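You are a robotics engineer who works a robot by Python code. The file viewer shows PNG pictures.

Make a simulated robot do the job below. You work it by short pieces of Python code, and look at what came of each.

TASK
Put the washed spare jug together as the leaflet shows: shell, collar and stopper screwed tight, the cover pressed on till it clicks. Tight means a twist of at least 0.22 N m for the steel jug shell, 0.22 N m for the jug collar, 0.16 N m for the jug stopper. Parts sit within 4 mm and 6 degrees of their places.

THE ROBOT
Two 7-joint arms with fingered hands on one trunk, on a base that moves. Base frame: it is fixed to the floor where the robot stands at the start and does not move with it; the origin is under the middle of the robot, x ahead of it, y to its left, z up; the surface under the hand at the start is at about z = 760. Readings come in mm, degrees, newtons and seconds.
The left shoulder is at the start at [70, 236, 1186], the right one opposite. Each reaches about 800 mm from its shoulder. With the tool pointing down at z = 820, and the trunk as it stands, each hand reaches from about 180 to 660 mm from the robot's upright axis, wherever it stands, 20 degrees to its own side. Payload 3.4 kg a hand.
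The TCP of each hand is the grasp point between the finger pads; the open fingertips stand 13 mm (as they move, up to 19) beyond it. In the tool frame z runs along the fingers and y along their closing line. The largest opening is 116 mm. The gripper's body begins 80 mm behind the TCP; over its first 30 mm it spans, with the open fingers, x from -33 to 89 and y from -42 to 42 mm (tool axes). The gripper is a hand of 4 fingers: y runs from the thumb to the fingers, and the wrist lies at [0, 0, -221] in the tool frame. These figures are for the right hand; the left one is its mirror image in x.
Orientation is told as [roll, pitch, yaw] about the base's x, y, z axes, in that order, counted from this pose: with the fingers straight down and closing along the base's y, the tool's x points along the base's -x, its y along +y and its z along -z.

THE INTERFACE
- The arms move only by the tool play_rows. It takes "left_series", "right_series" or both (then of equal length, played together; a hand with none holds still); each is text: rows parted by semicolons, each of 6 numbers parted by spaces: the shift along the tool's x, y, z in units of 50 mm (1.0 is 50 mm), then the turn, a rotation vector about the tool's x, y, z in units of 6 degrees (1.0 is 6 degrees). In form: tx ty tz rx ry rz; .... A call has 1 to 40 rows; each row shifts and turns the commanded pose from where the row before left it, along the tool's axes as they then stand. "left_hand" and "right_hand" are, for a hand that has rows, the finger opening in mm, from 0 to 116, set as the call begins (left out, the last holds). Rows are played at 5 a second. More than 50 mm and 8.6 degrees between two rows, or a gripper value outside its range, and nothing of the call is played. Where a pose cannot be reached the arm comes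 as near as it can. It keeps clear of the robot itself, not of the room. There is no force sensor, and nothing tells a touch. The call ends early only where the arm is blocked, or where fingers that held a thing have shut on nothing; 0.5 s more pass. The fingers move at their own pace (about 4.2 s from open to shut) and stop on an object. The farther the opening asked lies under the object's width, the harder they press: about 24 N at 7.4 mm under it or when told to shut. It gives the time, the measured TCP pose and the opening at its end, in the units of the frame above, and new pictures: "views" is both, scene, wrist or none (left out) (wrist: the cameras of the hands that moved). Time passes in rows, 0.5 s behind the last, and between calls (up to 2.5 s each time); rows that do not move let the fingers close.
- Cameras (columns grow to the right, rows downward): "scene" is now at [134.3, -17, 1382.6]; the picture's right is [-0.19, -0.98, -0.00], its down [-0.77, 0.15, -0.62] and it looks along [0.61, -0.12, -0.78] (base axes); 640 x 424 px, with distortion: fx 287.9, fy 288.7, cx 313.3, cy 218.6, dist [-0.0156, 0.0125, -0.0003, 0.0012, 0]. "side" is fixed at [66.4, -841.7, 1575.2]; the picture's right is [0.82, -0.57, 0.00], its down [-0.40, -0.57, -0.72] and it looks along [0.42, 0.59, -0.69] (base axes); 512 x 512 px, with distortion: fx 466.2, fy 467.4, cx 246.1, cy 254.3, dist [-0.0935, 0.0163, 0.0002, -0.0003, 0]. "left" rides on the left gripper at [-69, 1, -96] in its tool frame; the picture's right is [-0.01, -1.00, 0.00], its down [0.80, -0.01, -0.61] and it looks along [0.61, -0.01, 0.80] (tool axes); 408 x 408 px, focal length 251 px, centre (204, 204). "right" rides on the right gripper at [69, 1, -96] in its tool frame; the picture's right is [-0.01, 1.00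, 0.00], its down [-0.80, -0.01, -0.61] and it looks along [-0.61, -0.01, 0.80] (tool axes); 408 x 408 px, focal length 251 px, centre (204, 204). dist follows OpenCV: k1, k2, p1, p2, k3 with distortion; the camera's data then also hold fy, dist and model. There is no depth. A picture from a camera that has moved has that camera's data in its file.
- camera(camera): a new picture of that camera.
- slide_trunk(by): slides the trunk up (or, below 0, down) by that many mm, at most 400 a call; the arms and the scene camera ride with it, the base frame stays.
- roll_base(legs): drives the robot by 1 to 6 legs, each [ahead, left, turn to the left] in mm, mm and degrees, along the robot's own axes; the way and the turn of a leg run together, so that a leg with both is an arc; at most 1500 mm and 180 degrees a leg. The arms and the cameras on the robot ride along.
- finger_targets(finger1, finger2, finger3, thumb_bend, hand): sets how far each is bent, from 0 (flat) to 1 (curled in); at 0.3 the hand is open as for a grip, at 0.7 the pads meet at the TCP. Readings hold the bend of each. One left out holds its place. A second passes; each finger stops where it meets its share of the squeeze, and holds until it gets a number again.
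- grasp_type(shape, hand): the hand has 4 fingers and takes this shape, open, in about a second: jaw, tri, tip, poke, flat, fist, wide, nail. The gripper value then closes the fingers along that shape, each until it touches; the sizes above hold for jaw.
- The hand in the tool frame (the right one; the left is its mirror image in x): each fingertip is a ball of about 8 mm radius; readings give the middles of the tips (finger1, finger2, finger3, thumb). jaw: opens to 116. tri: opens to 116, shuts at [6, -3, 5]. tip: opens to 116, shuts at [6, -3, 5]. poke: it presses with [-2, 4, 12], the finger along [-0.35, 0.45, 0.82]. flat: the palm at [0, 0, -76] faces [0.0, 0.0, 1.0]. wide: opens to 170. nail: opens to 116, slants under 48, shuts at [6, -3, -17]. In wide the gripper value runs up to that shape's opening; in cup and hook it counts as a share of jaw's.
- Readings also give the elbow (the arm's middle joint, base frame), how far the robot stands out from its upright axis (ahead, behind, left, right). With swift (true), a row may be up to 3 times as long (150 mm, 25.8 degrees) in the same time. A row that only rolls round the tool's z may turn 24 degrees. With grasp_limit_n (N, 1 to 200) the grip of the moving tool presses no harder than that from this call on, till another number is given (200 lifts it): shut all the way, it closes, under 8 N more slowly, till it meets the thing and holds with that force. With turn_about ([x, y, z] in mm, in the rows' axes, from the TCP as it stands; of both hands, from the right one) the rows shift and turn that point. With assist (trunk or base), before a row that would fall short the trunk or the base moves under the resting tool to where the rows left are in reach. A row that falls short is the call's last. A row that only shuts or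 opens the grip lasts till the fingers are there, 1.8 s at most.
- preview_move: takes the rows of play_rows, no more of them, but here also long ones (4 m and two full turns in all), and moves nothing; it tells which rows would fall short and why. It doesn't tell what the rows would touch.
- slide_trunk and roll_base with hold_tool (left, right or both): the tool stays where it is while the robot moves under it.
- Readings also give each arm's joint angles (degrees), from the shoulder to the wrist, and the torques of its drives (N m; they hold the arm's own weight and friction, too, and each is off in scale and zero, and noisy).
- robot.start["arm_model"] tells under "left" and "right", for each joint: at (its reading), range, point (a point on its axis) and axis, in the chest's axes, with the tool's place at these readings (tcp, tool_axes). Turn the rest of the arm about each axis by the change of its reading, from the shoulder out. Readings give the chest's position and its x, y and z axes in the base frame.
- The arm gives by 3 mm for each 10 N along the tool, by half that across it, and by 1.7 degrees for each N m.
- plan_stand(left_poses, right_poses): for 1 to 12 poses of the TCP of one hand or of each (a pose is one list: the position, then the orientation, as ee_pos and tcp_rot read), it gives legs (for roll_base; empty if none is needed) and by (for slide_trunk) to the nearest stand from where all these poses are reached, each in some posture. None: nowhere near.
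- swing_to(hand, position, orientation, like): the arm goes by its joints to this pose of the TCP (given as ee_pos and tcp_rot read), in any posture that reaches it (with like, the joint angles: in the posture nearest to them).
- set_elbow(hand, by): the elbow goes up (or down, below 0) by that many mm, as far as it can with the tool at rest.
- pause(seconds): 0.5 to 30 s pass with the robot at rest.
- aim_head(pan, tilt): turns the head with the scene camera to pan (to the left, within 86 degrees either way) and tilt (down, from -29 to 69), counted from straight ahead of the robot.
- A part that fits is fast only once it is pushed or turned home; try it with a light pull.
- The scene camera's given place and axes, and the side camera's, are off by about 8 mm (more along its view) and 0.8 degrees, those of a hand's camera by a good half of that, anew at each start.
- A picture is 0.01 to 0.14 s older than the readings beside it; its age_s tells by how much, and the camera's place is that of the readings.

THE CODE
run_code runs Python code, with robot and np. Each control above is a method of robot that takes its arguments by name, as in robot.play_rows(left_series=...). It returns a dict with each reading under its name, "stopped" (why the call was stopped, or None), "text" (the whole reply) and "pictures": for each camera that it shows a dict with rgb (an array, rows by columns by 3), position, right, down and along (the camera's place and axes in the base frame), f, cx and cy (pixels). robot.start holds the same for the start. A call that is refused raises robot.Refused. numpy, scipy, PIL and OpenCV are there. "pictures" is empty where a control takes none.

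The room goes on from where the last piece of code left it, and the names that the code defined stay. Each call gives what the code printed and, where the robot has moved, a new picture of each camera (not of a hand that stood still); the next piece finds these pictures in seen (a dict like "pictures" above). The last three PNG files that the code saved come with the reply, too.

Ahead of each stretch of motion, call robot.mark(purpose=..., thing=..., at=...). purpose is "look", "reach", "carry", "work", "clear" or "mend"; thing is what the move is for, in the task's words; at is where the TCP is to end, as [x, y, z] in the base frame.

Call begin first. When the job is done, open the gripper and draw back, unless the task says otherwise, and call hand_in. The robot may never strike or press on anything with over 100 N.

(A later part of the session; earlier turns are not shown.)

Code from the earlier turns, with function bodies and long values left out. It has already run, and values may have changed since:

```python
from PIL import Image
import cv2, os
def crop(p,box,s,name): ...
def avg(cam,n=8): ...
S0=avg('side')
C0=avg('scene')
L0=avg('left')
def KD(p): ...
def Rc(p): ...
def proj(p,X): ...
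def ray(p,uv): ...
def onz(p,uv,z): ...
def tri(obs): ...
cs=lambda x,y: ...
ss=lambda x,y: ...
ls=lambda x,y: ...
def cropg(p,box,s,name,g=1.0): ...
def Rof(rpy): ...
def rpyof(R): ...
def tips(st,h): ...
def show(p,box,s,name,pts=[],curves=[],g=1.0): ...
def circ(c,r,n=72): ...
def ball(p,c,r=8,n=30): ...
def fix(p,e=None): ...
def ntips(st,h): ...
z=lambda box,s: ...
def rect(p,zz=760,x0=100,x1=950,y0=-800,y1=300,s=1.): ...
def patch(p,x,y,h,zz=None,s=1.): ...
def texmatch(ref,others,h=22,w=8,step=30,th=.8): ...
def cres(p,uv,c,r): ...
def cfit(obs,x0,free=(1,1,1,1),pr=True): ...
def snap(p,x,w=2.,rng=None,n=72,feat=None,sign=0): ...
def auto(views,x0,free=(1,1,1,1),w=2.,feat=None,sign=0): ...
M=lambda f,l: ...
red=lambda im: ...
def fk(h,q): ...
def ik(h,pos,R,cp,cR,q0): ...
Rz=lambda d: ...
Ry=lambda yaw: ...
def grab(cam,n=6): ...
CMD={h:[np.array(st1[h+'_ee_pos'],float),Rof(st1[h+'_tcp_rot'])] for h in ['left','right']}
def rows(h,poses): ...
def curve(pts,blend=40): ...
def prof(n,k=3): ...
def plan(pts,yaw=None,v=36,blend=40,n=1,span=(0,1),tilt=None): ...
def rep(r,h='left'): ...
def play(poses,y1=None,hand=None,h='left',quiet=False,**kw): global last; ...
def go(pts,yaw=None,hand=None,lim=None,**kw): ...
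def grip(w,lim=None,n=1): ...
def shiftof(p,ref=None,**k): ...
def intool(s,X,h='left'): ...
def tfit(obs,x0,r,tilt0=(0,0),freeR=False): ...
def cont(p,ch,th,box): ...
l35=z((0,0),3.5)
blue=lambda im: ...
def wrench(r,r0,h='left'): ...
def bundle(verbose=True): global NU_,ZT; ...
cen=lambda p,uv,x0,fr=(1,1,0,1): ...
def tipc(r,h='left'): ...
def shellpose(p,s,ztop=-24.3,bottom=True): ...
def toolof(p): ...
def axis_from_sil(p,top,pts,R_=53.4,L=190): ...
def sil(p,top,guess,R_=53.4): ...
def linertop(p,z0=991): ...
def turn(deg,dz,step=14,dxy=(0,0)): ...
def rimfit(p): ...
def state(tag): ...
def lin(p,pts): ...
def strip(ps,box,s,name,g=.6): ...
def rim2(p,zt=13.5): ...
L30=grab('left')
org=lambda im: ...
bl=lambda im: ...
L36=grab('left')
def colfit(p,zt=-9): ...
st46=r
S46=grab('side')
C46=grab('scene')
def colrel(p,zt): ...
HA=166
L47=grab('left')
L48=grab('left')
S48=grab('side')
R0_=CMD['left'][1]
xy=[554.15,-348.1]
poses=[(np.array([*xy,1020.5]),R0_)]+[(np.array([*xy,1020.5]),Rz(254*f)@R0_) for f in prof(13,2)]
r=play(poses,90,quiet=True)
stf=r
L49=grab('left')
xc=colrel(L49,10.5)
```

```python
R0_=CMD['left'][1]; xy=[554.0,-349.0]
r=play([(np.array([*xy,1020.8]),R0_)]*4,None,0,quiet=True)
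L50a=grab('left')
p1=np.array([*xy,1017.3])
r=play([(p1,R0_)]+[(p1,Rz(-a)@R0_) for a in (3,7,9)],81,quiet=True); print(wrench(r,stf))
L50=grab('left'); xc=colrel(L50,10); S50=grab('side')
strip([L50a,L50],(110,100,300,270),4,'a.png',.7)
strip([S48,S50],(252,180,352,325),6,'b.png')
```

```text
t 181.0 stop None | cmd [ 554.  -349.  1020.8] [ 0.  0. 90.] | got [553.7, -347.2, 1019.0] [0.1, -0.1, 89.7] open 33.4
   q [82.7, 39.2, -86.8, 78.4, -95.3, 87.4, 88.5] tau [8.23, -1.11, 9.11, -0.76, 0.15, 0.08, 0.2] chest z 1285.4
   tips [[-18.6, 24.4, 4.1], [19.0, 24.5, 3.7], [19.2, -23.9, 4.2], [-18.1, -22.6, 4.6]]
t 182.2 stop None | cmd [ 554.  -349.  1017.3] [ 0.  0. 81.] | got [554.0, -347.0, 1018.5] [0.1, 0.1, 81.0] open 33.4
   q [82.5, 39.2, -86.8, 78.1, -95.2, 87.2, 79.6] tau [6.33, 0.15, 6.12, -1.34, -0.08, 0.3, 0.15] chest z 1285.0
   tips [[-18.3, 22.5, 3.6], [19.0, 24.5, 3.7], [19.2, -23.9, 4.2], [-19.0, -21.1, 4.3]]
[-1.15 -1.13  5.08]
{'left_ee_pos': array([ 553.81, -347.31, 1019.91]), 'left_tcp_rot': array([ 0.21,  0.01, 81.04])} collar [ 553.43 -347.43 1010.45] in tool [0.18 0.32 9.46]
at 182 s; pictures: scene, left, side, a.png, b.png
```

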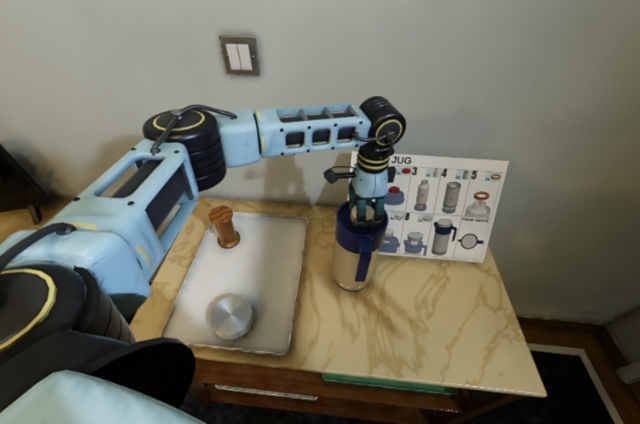

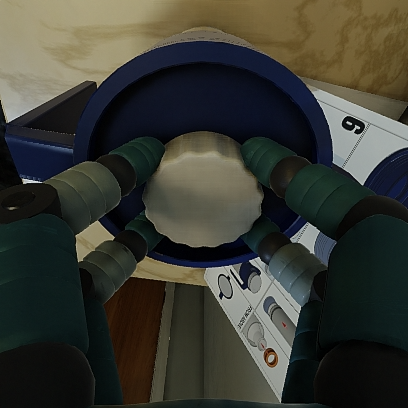

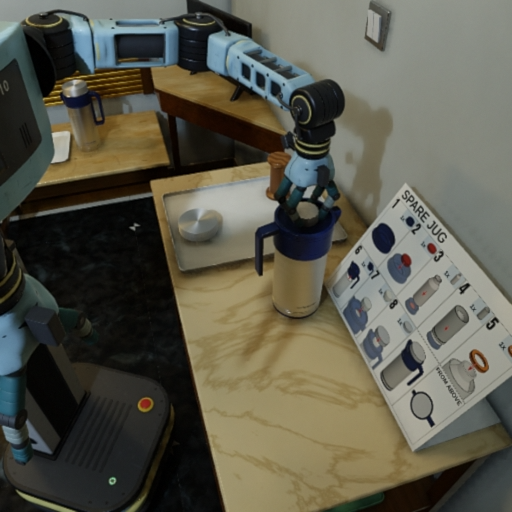

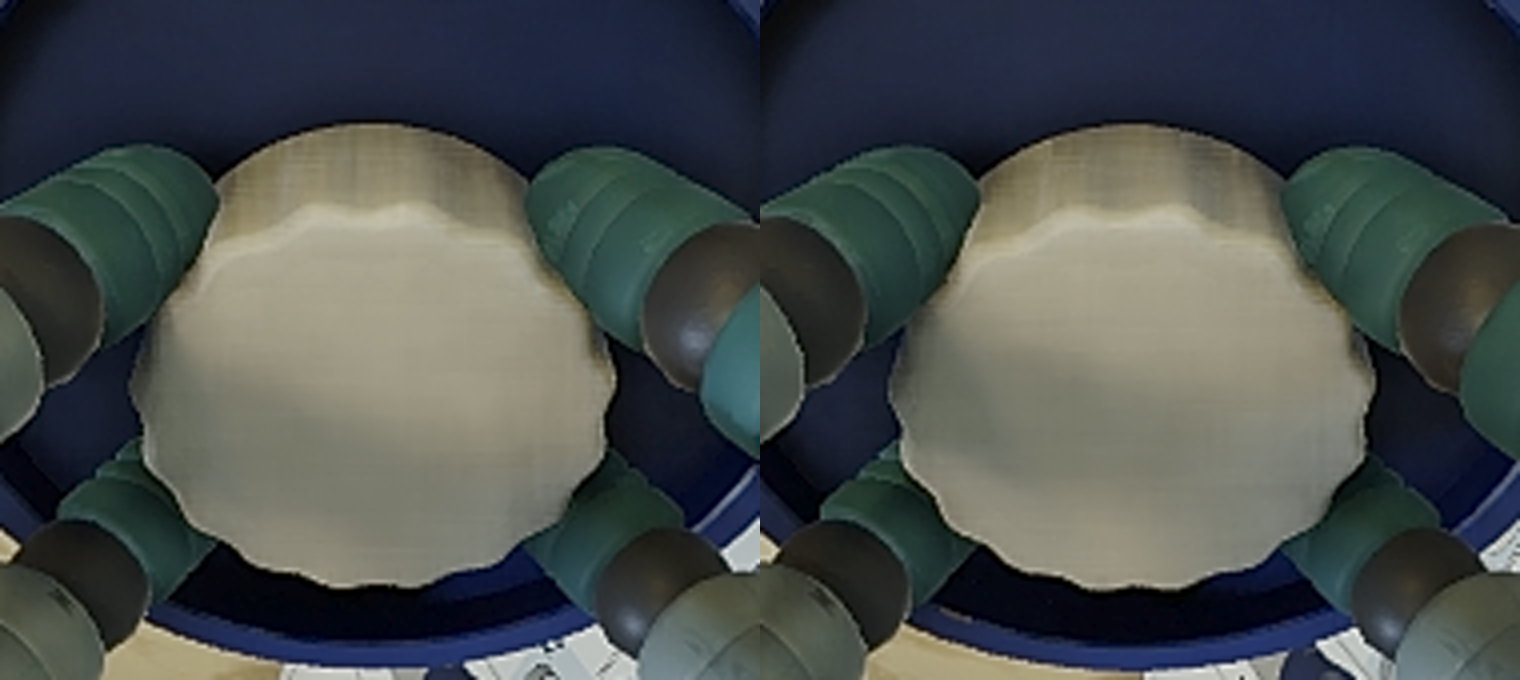

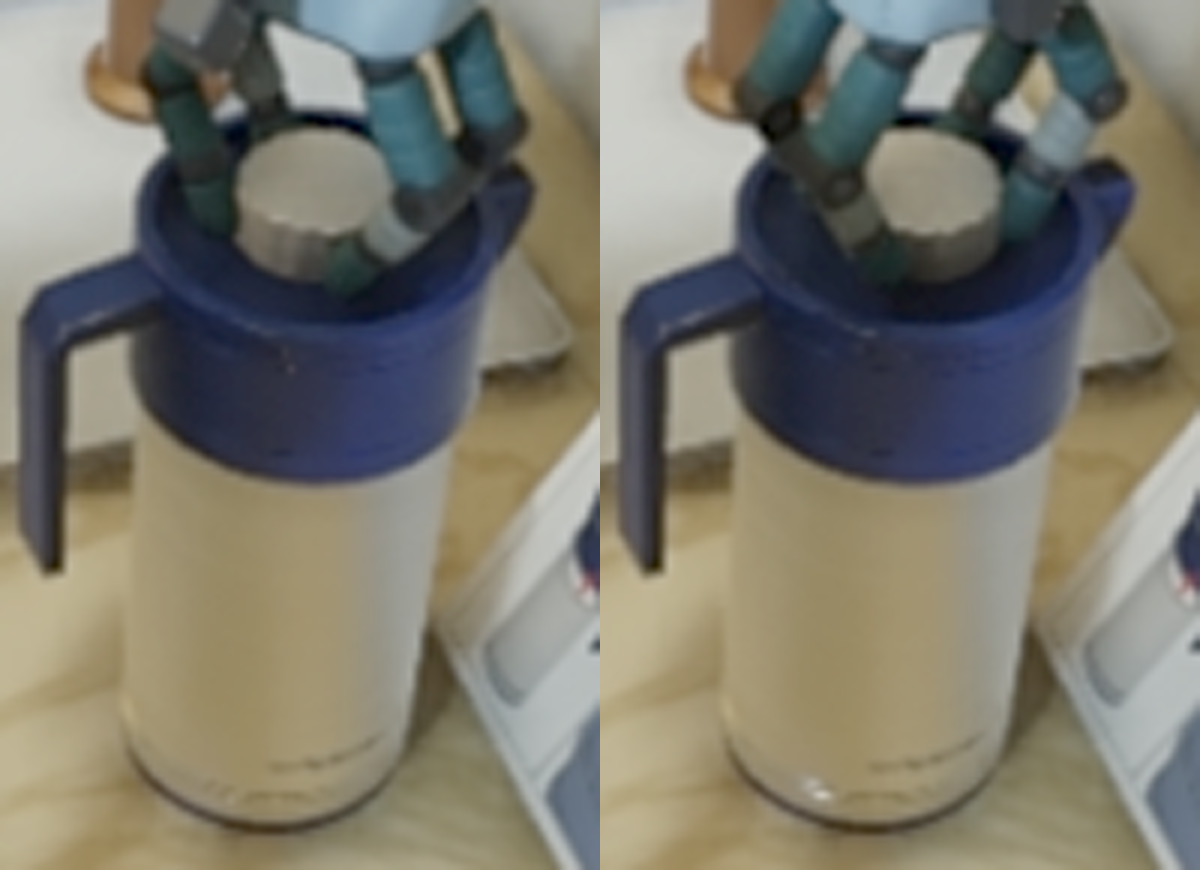

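```python
r=turn(160,-1.8,step=16,dxy=(0,-.3)); print(wrench(r,stf))
Ls=[grab('left')]; colrel(Ls[-1],7.7)
for d in (20,15,12,12,12):
    if r['left_joint torques'][6]<-0.07: break
    r=turn(d,-.4,step=8); print(wrench(r,stf)); Ls.append(grab('left')); colrel(Ls[-1],7.3)
S51=grab('side')
strip([L50]+Ls[-2:],(120,110,290,270),3,'a.png',.7)
strip([S50,S51],(252,180,352,325),6,'b.png')
```

```text
t 185.2 stop None | cmd [ 554.  -349.3 1015.5] [ -0.  -0. -79.] | got [553.8, -347.7, 1016.1] [0.0, -0.2, -79.2] open 33.4
   q [84.3, 39.2, -90.0, 78.0, -93.6, 85.3, -80.3] tau [6.89, -0.76, 6.17, -1.3, -0.18, -0.07, 0.17] chest z 1285.3
   tips [[-18.3, 22.5, 3.6], [19.0, 24.5, 3.7], [19.2, -23.9, 4.2], [-19.0, -21.1, 4.3]]
[-1.49  0.69  5.23]
{'left_ee_pos': array([ 553.96, -346.79, 1016.54]), 'left_tcp_rot': array([  0.01,  -0.3 , -79.05])} collar [ 554.   -346.63 1008.76] in tool [0.19 0.06 7.78]
t 186.6 stop None | cmd [ 554.  -349.3 1015.1] [ -0.  -0. -99.] | got [553.4, -348.0, 1015.9] [0.1, -0.1, -98.9] open 33.7
   q [84.4, 38.9, -90.1, 78.0, -93.7, 85.5, -99.9] tau [6.32, -0.98, 6.83, -1.06, 0.2, -0.22, 0.12] chest z 1285.3
   tips [[-18.3, 22.5, 3.6], [19.0, 24.5, 3.7], [19.2, -23.9, 4.2], [-19.0, -21.1, 4.3]]
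[-0.06  1.24  5.4 ]
{'left_ee_pos': array([ 553.4 , -348.81, 1016.34]), 'left_tcp_rot': array([  0.15,   0.03, -98.8 ])} collar [ 553.48 -348.68 1009.02] in tool [0.13 0.03 7.32]
t 187.7 stop None | cmd [ 554.  -349.3 1014.7] [   0.   -0. -114.] | got [553.3, -347.6, 1015.7] [0.1, -0.1, -113.5] open 33.5
   q [84.4, 39.2, -90.1, 78.3, -93.8, 85.3, -114.5] tau [5.46, -0.87, 5.64, -0.78, 0.29, 0.08, 0.04] chest z 1285.3
   tips [[-18.3, 22.5, 3.6], [19.0, 24.5, 3.7], [19.2, -23.9, 4.2], [-20.0, -22.1, 4.3]]
[ 0.43 -0.08  6.95]
{'left_ee_pos': array([ 552.61, -347.24, 1015.08]), 'left_tcp_rot': array([   0.36,   -0.18, -113.48])} collar [ 552.65 -347.21 1008.14] in tool [ 0.06 -0.02  6.94]
t 188.9 stop None | cmd [ 554.  -349.3 1014.3] [   0.   -0. -126.] | got [552.7, -347.4, 1015.2] [0.4, -0.2, -125.7] open 33.5
   q [84.3, 39.3, -90.1, 78.4, -93.7, 85.1, -126.6] tau [5.67, -1.21, 5.58, -1.34, 0.09, 0.04, 0.01] chest z 1285.3
   tips [[-18.3, 22.5, 3.6], [19.0, 24.5, 3.7], [19.2, -23.9, 4.2], [-18.7, -21.9, 3.7]]
[-0.34  0.28  7.09]
{'left_ee_pos': array([ 552.64, -346.89, 1015.63]), 'left_tcp_rot': array([   0.35,   -0.22, -125.67])} collar [ 552.82 -346.86 1008.46] in tool [0.15 0.08 7.17]
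t 190.0 stop None | cmd [ 554.  -349.3 1013.9] [   0.   -0. -138.] | got [553.5, -348.5, 1016.3] [0.2, -0.1, -137.5] open 33.5
   q [84.3, 39.1, -90.1, 77.9, -93.6, 85.1, -138.7] tau [5.66, -1.36, 5.61, -1.01, 0.06, 0.02, -0.08] chest z 1285.3
   tips [[-18.3, 22.5, 3.6], [19.0, 24.5, 3.7], [19.2, -23.9, 4.2], [-18.7, -21.9, 3.7]]
[-0.29  0.42  7.11]
{'left_ee_pos': array([ 555.49, -348.39, 1015.64]), 'left_tcp_rot': array([   0.35,   -0.13, -137.38])} collar [ 555.7  -348.37 1008.35] in tool [0.18 0.08 7.28]
at 190 s; pictures: scene, left, side, a.png, b.png
```

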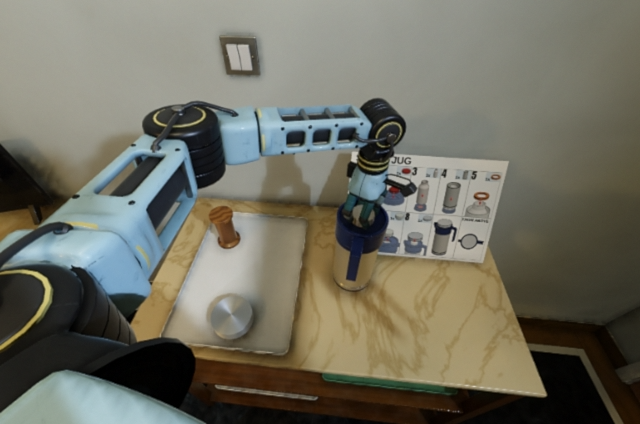

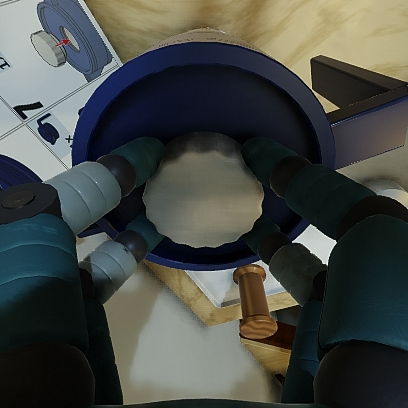

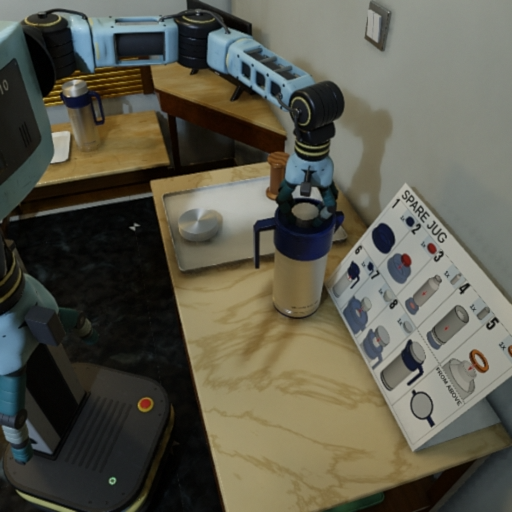

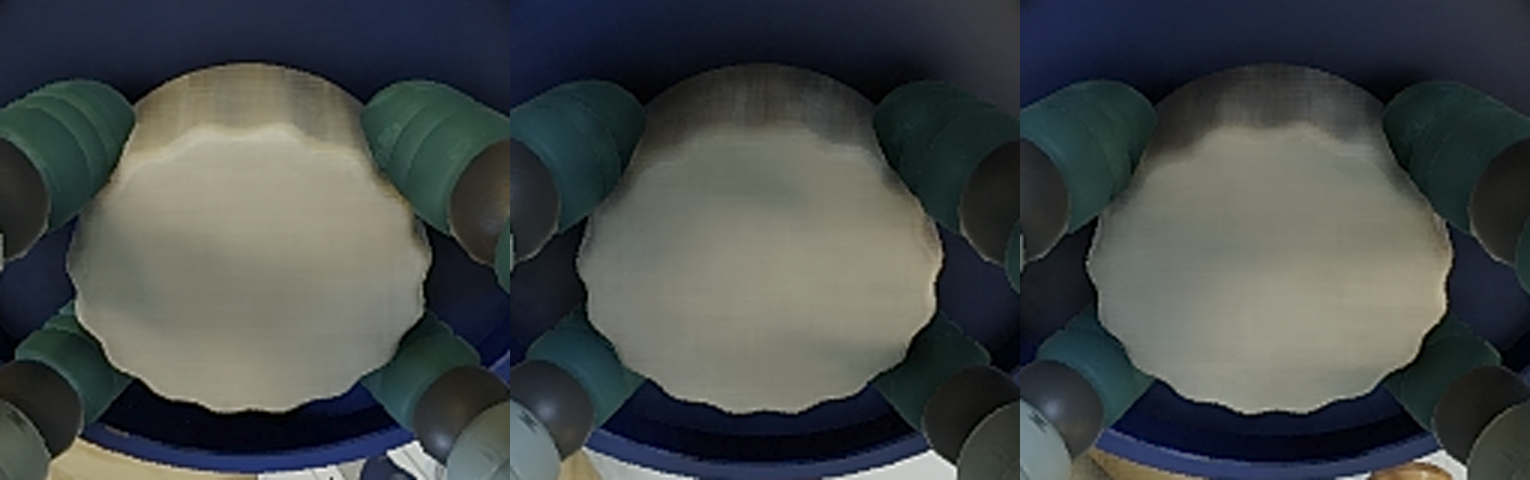

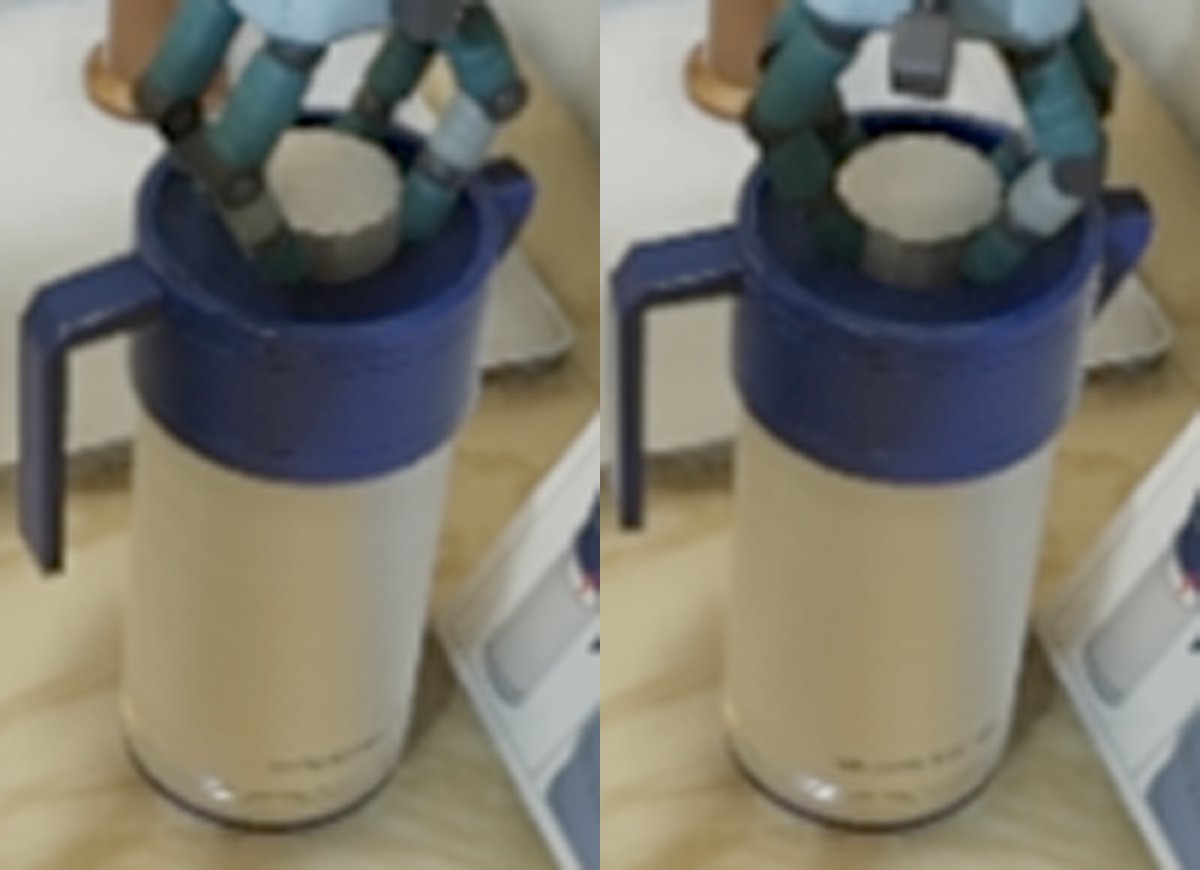

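```python
def polar(p,c,zz,r0=40,r1=105):
    az=np.radians(np.arange(120,200,.125)); rr=np.arange(r0,r1,.4); A,Rr=np.meshgrid(az,rr)
    W=np.c_[c[0]+(Rr*np.cos(A)).ravel(),c[1]+(Rr*np.sin(A)).ravel(),np.full(A.size,zz)]
    uv=proj(fix(p),W).astype(np.float32).reshape(A.shape+(2,)); im=cv2.remap((255*(p['rgb']/255.)**.55).astype(np.uint8),uv[...,0],uv[...,1],cv2.INTER_CUBIC)
    for a in range(120,200,10): cv2.putText(im,str(a),((a-120)*8,12),0,.4,(255,255,0)); im[:25,(a-120)*8]=255
    return im
Image.fromarray(np.vstack([polar(p,toolof(p)['left_ee_pos'],toolof(p)['left_ee_pos'][2]-zt-7) for p,zt in [(L47,9.6),(L48,6.4),(L50,9.5)]+[(p,7.2) for p in Ls]])).save('a.png')
strip(Ls[1:],(0,0,408,408),1,'b.png',.6)
```

```text
at 190 s; pictures: a.png, b.png
```

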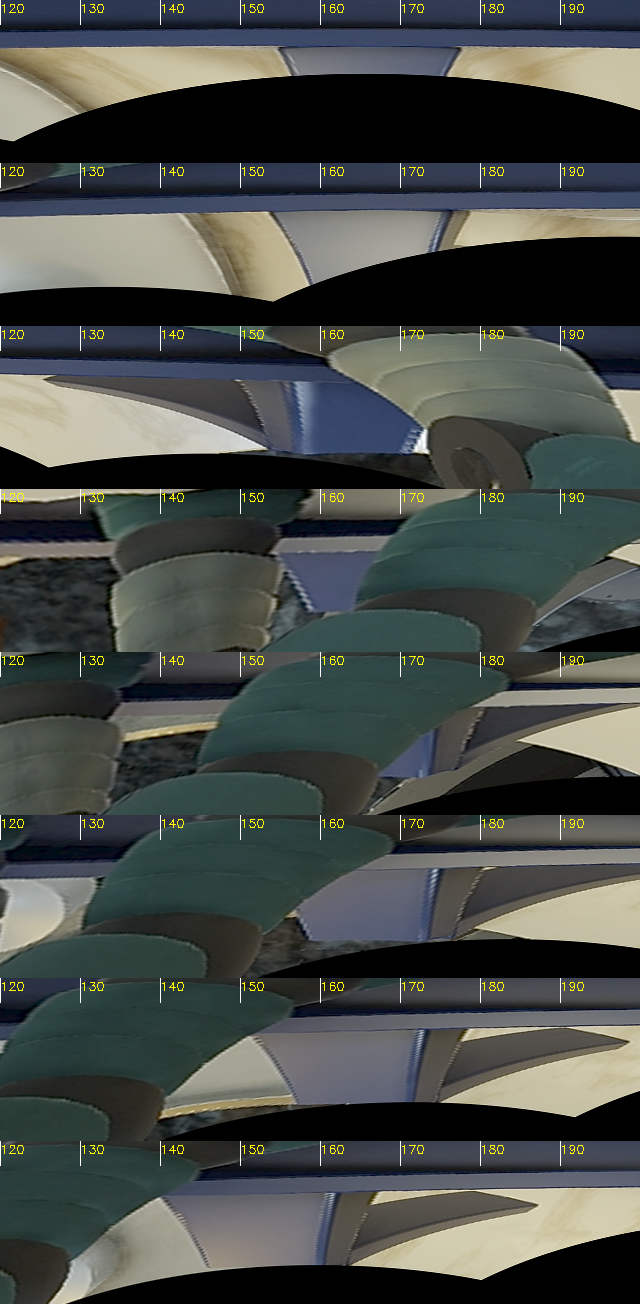

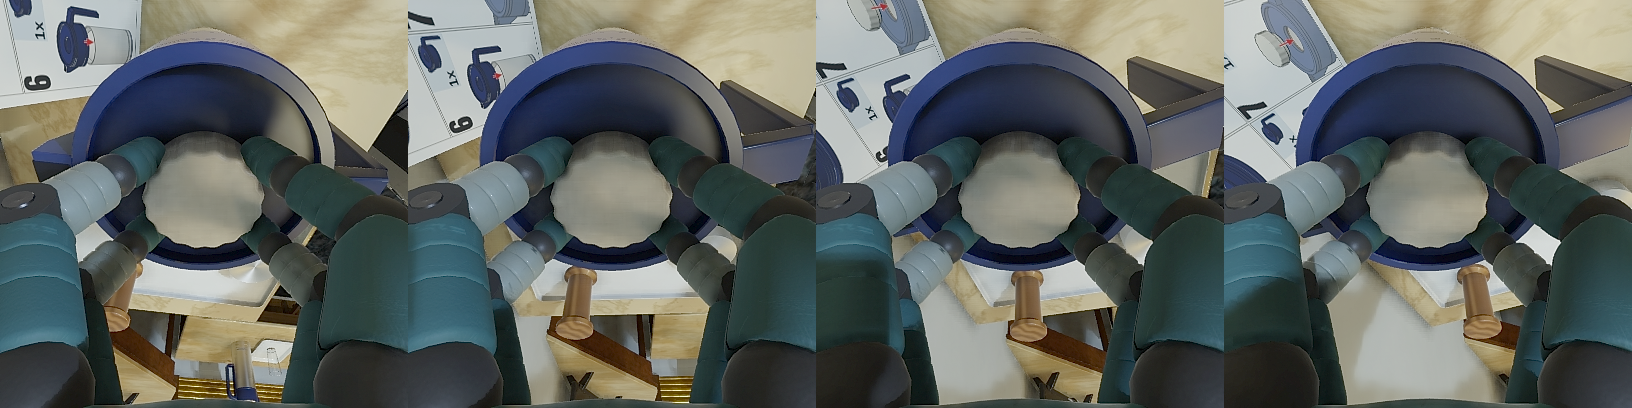

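```python
R0_=CMD['left'][1]; xy=[554.0,-349.0]
r=play([(np.array([*xy,zz]),R0_) for zz in (1016.5,1017.5,1020.3)],None,46,quiet=True); stf=r
r=grip(0); HA=152
La=grab('left'); colrel(La,9.8)
p1=np.array([*xy,1014.8])
r=play([(p1,R0_)]+[(p1,Rz(-a)@R0_) for a in (2.5,6,8)],-146,quiet=True); print(wrench(r,stf))
Lb=grab('left'); colrel(Lb,9)
Image.fromarray(np.vstack([polar(p,toolof(p)['left_ee_pos'],toolof(p)['left_ee_pos'][2]-zt-7) for p,zt in [(Ls[-1],7.2),(La,9.8),(Lb,9)]])).save('a.png')
strip([La,Lb],(110,100,300,270),4,'b.png',.7)
```

```text
t 191.2 stop None | cmd [ 554.  -349.  1020.3] [   0.   -0. -138.] | got [554.8, -347.7, 1018.4] [0.2, -0.1, -138.0] open 46.6
   q [84.6, 39.5, -90.0, 78.7, -93.5, 85.5, -138.9] tau [8.13, -0.92, 8.76, -0.67, 0.16, 0.15, 0.23] chest z 1286.2
   tips [[-18.7, 31.3, 4.4], [19.0, 31.7, 4.5], [19.1, -31.7, 4.8], [-18.9, -30.6, 5.0]]
t 192.5 stop None | cmd [ 554.  -349.  1020.3] [   0.   -0. -138.] | got [554.8, -348.1, 1018.0] [0.2, -0.1, -138.1] open 33.0
   q [84.6, 39.5, -90.0, 78.8, -93.6, 85.5, -138.9] tau [8.25, -0.27, 9.47, -0.76, 0.26, 0.08, 0.24] chest z 1286.2
   tips [[-18.8, 24.3, 4.6], [18.6, 23.4, 3.7], [18.9, -23.4, 3.9], [-19.6, -22.4, 3.7]]
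{'left_ee_pos': array([ 554.26, -346.45, 1018.87]), 'left_tcp_rot': array([   0.36,   -0.02, -138.12])} collar [ 554.59 -346.98 1009.4 ] in tool [-0.1   0.55  9.48]
t 193.7 stop None | cmd [ 554.  -349.  1014.8] [   0.   -0. -146.] | got [554.5, -346.7, 1016.5] [0.4, 0.0, -145.4] open 33.0
   q [84.5, 39.3, -90.0, 78.3, -93.7, 85.2, -146.4] tau [4.46, -0.8, 4.66, -0.5, 0.32, 0.16, -0.16] chest z 1285.6
   tips [[-18.8, 24.3, 4.6], [18.4, 23.3, 2.9], [18.9, -23.4, 3.9], [-20.1, -22.2, 3.4]]
[ 0.44 -0.18  8.96]
{'left_ee_pos': array([ 553.59, -347.51, 1017.12]), 'left_tcp_rot': array([   0.43,   -0.15, -145.18])} collar [ 553.58 -348.04 1008.29] in tool [-0.29  0.36  8.83]
at 194 s; pictures: scene, left, side, a.png, b.png
```

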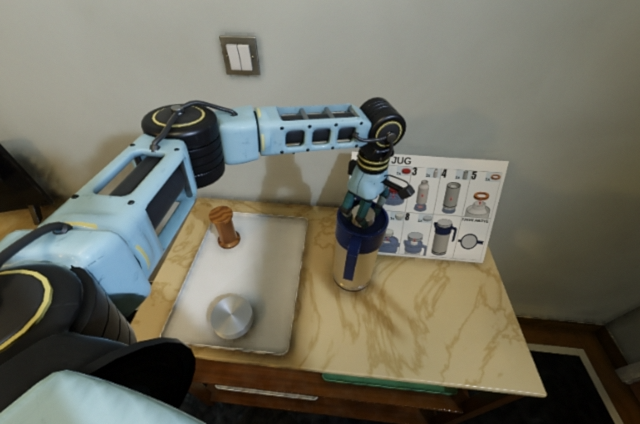

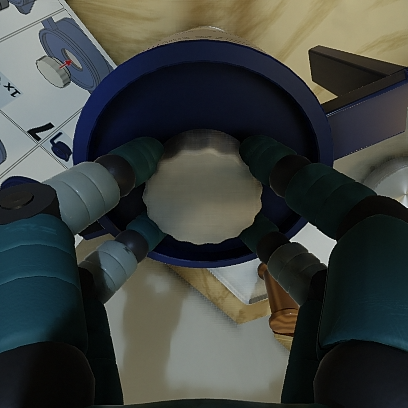

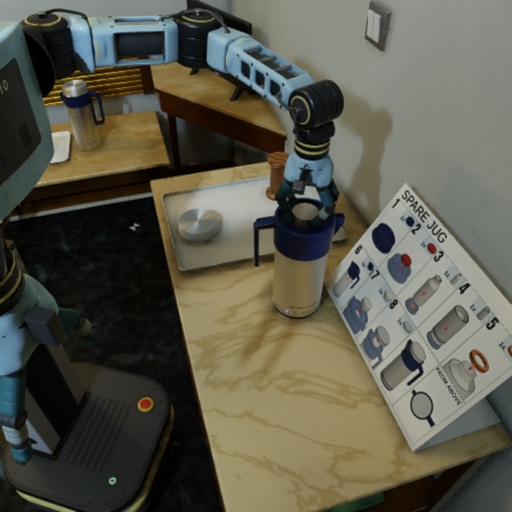

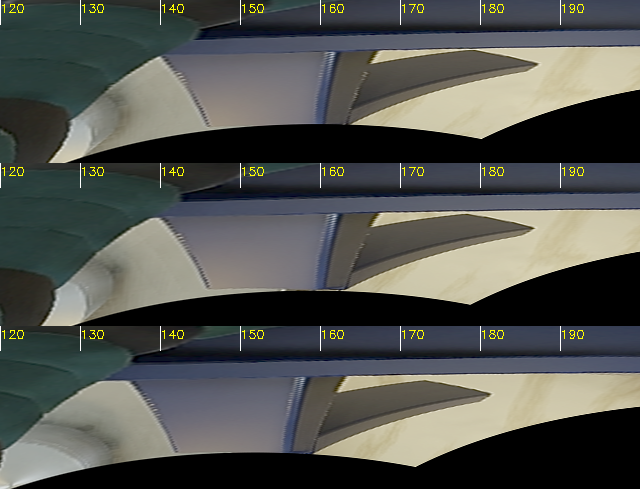

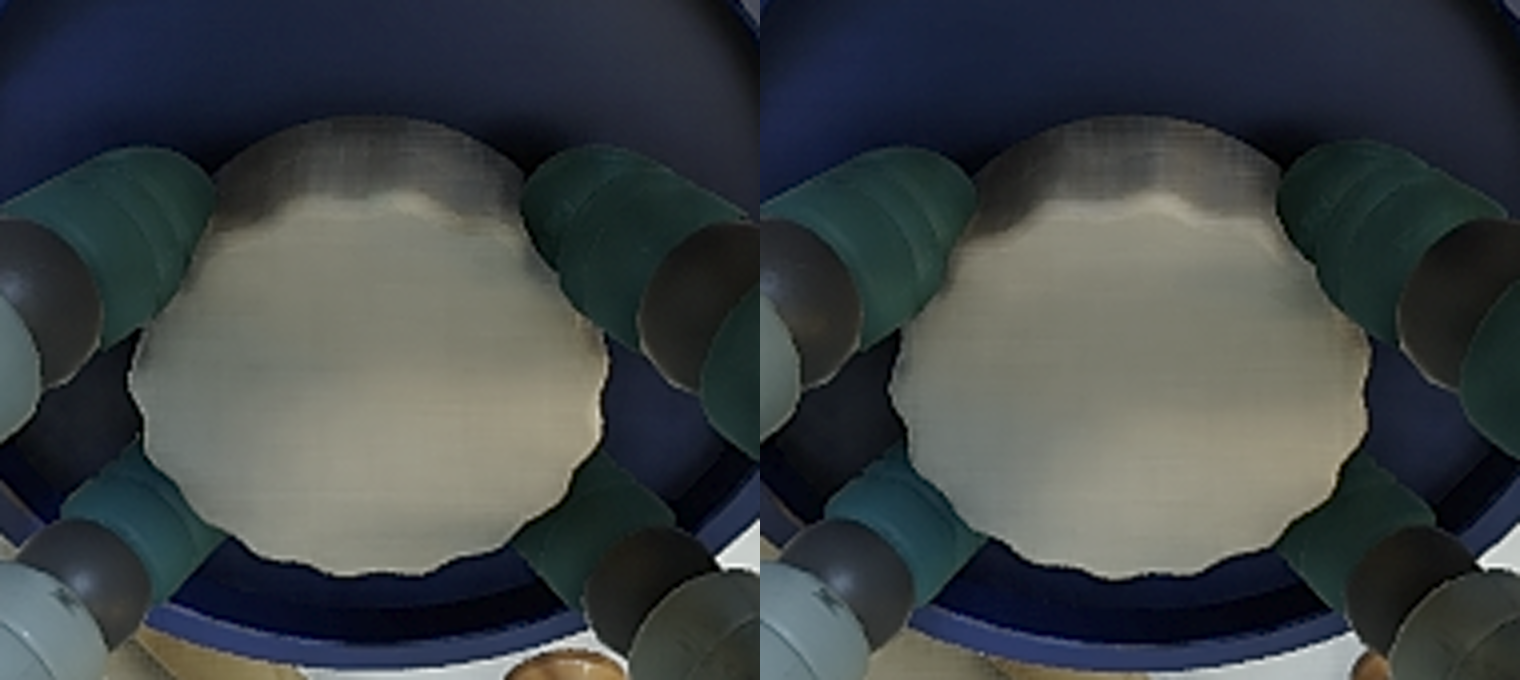

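```python
x36=np.array([766.83,-12.5,898.82,58.7])
print('lip top inner'); lp=cfit([(L36,M(l35,[(262,625),(1172,625),(730,1002),(715,256),(400,882),(1030,886)]))],[*x36[:3],52],(0,0,1,1))
print('lip foot'); cfit([(L36,M(l35,[(286,620),(1148,620),(730,965),(450,870),(985,872)]))],[*x36[:2],891,52],(0,0,1,1))
l31=z((0,30),4)
print('cover top'); ct=tri([(fix(L0),ls(728,476)),(fix(L30),l31(861,1071)),(fix(C0),cs(471,793)),(fix(S0),ss(287,604))]); print(ct)
X=onz(fix(L30),l31(861,1071),789.3); print(X)
print('cover bottom'); cfit([(L30,M(l31,[(860,783),(700,828),(1020,822),(640,880),(1078,885)]))],[*X[:2],764.5,51.3],(0,0,1,1))
robot.mark(purpose='clear',thing='jug stopper',at=[554,-349,1055])
R0_=CMD['left'][1]
r=play([(np.array([*xy,zz]),R0_) for zz in (1018.,1020.,1021.)],None,128,quiet=True)
assert r['left_opening']>45
robot.mark(purpose='reach',thing='jug cover',at=[500.4,-8.2,787.5])
tg=np.array([499.3,-8.6])
r=go([[*xy,1065],[515,-150,1050],[*tg,900],[*tg,825]],yaw=-20,blend=40,span=(.08,.9),v=42)
L52=grab('left'); st52=r; print(toolof(L52))
show(fix(L52),(0,0,408,340),3.5,'a.png',[[[500.4,-8.2,789.3]]],[circ([500.4,-8.2,788],51.3)],g=.8)
```

```text
lip top inner
[766.83 -12.5  897.87  52.1 ] rms 1.77 n 6
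lip foot
[766.83 -12.5  888.59  53.41] rms 1.0 n 5
cover top
(array([501.2,  -8.6, 789.6]), [array([0.4, 0.4]), array([-0.9, -0.7]), array([-0.3, -0.5]), array([0.1, 0.2])])
[501.48 -10.32 789.3 ]
cover bottom
[501.48 -10.32 760.33  51.83] rms 0.47 n 5
t 194.9 stop None | cmd [ 554. -349. 1021.] [   0.   -0. -146.] | got [554.6, -348.5, 1022.6] [0.3, -0.3, -146.0] open 99.2
   q [84.9, 39.5, -89.7, 78.4, -93.2, 85.8, -147.2] tau [4.91, -0.85, 4.06, -1.36, 0.49, 0.97, 0.11] chest z 1287.1
   tips [[-19.5, 39.8, 9.2], [19.0, 38.7, 9.1], [18.9, -43.7, 8.3], [-17.5, -45.3, 8.1]]
preview: every row is in reach
left fingertips at the last pose, as now bent (base frame): [[532.0, 23.0, 813.0], [496.0, 36.0, 813.0], [468.0, -41.0, 814.0], [501.0, -55.0, 814.0]]
t 198.1 stop stopped in row 13 (left hand): the arm was blocked; the commanded pose is now the measured one | cmd [499.3  -8.6 825. ] [ -0.  -0. -20.] | got [519.9, -127.5, 1039.1] [-0.8, -2.9, -76.6] open 113.8
   q [81.5, 89.6, -86.5, 128.8, -93.0, 83.3, -77.7] tau [2.2, -0.61, 6.64, -0.83, 0.08, -1.26, 0.25] chest z 1286.1
   tips [[-19.5, 38.4, 11.3], [19.0, 38.6, 11.3], [19.8, -44.5, 11.7], [-17.2, -46.6, 9.6]]
{'left_ee_pos': array([ 516.67, -125.61, 1040.04]), 'left_tcp_rot': array([ -0.45,  -2.77, -76.66])}
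at 198 s; pictures: scene, left, side, a.png
```

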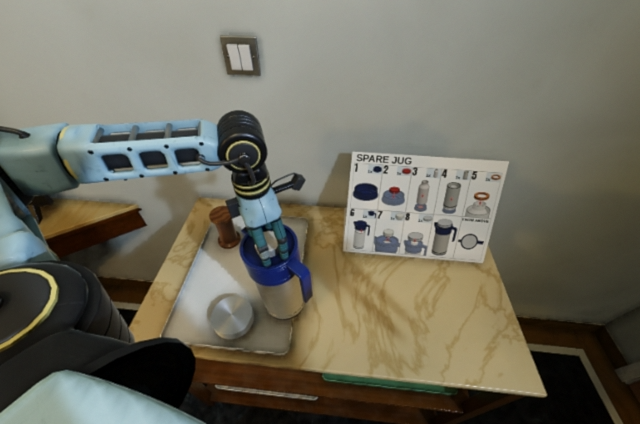

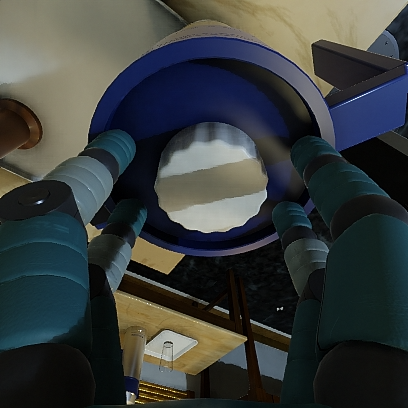

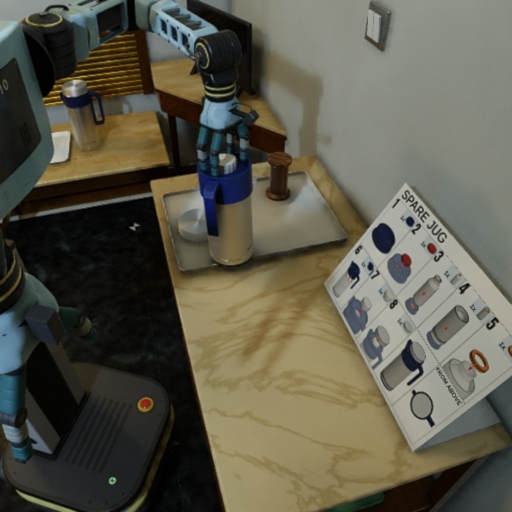

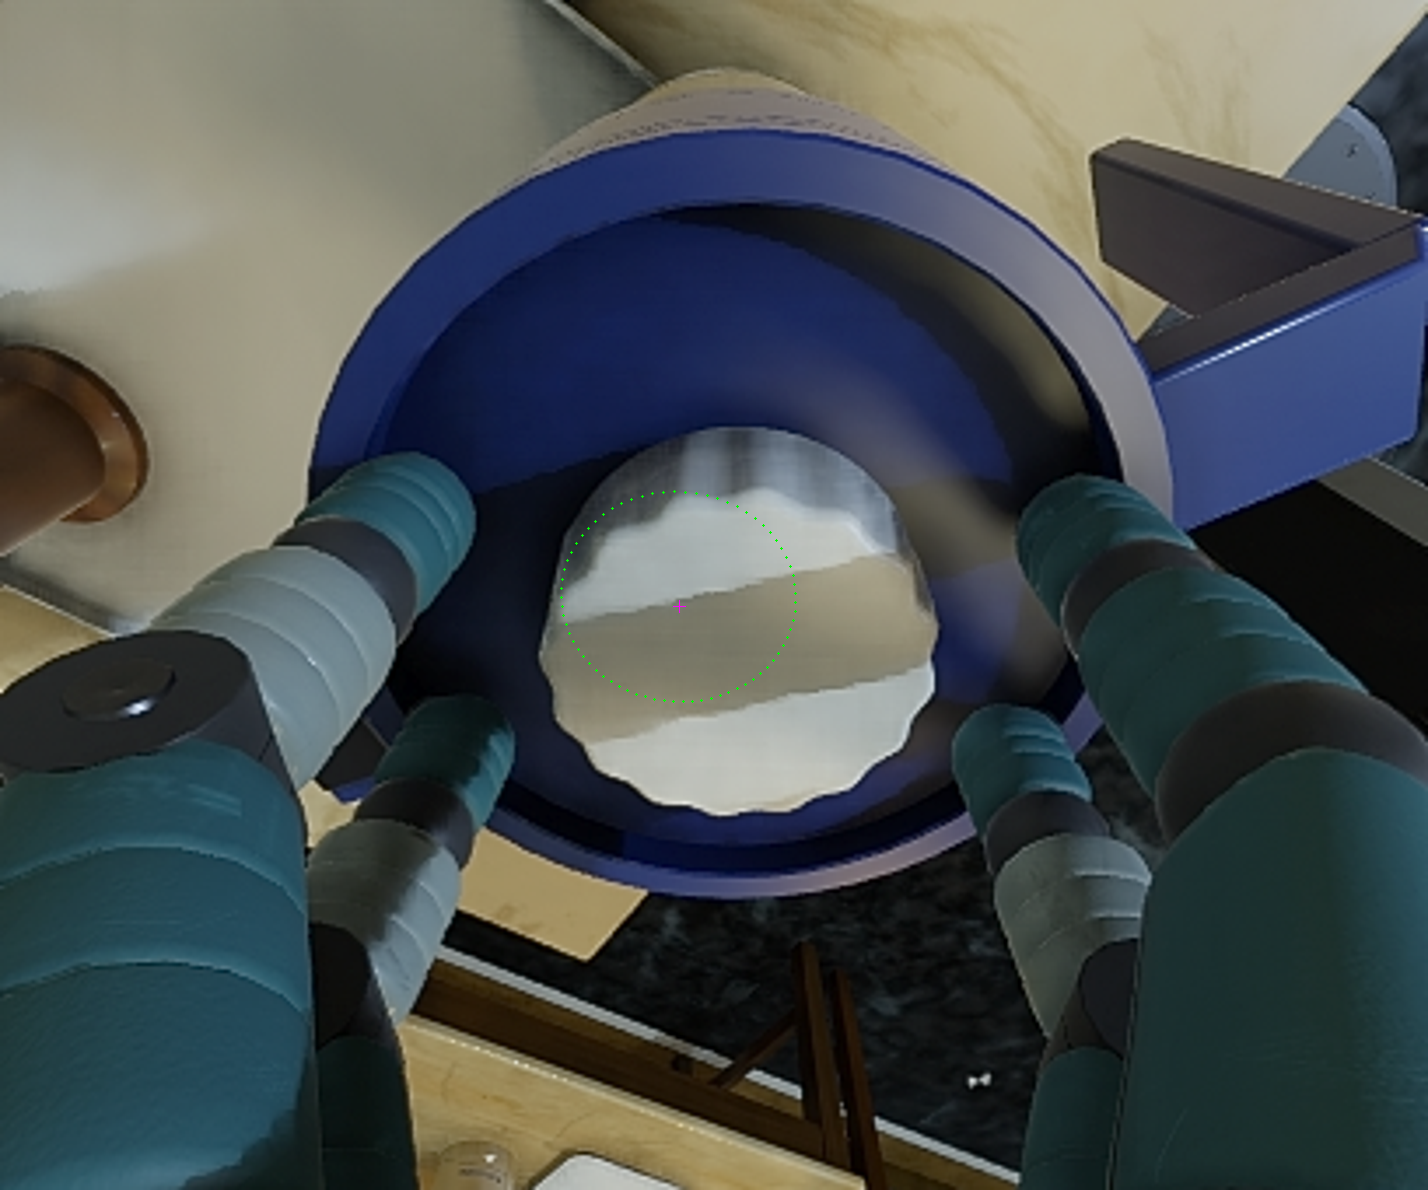

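```python
print(st52['text'])
S52=grab('side',10); C52=grab('scene',10); L52=grab('left'); print(toolof(L52))
strip([S51,S52],(150,140,360,290),4,'a.png',.7)
strip([C46,C52],(150,190,330,365),4.5,'b.png',.7)
cropg(S52,(165,150,275,280),10,'c.png',.7)
```

```text
time_s: 198.1
left_ee_pos: [519.9, -127.5, 1039.1]
left_tcp_rot: [-0.8, -2.9, -76.6]
left_opening: 113.8
left_shape: wide
left_bend: [0.48, 0.48, 0.44, 0.31]
left_fingertips: [[-19.5, 38.4, 11.3], [19.0, 38.6, 11.3], [19.8, -44.5, 11.7], [-17.2, -46.6, 9.6]]
left_joint angles: [81.5, 89.6, -86.5, 128.8, -93.0, 83.3, -77.7]
left_joint torques: [2.2, -0.61, 6.64, -0.83, 0.08, -1.26, 0.25]
left_elbow: [482.4, 188.1, 1283.3]
right_ee_pos: [36.8, -538.2, 1176.4]
right_tcp_rot: [0.1, 0.2, -50.0]
right_opening: 115.8
right_shape: jaw
right_bend: [0.3, 0.3, 0.3, 0.3]
right_fingertips: [[18.5, 66.3, 4.9], [-18.5, 66.0, 4.9], [-19.7, -66.0, 5.3], [19.4, -66.2, 4.6]]
right_joint angles: [-8.2, 115.7, 21.6, 124.1, 118.0, -85.5, -50.2]
right_joint torques: [6.75, 6.94, 5.01, -2.58, 0.05, -0.12, 0.02]
right_elbow: [-261.4, -460.1, 1407.0]
left joints allow a turn about the tool's z of: [90.0, -250.0]
trunk travel left (down, up): [-795.0, 145.0]
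robot x, y, heading: [30.4, -61.2, -49.7]
stands out: [449.0, 263.0, 575.0, 553.0]
chest position: [31.7, -64.1, 1286.1]
chest axes: [[0.6459, -0.7634, -0.0017], [0.7634, 0.6459, -0.0011], [0.0019, -0.0006, 1.0]]
head pan, tilt: [34.1, 47.9]
stopped in row 13 (left hand): the arm was blocked; the commanded pose is now the measured one
{'left_ee_pos': array([ 516.67, -125.61, 1040.04]), 'left_tcp_rot': array([ -0.45,  -2.77, -76.66])}
at 198 s; pictures: a.png, b.png, c.png
```

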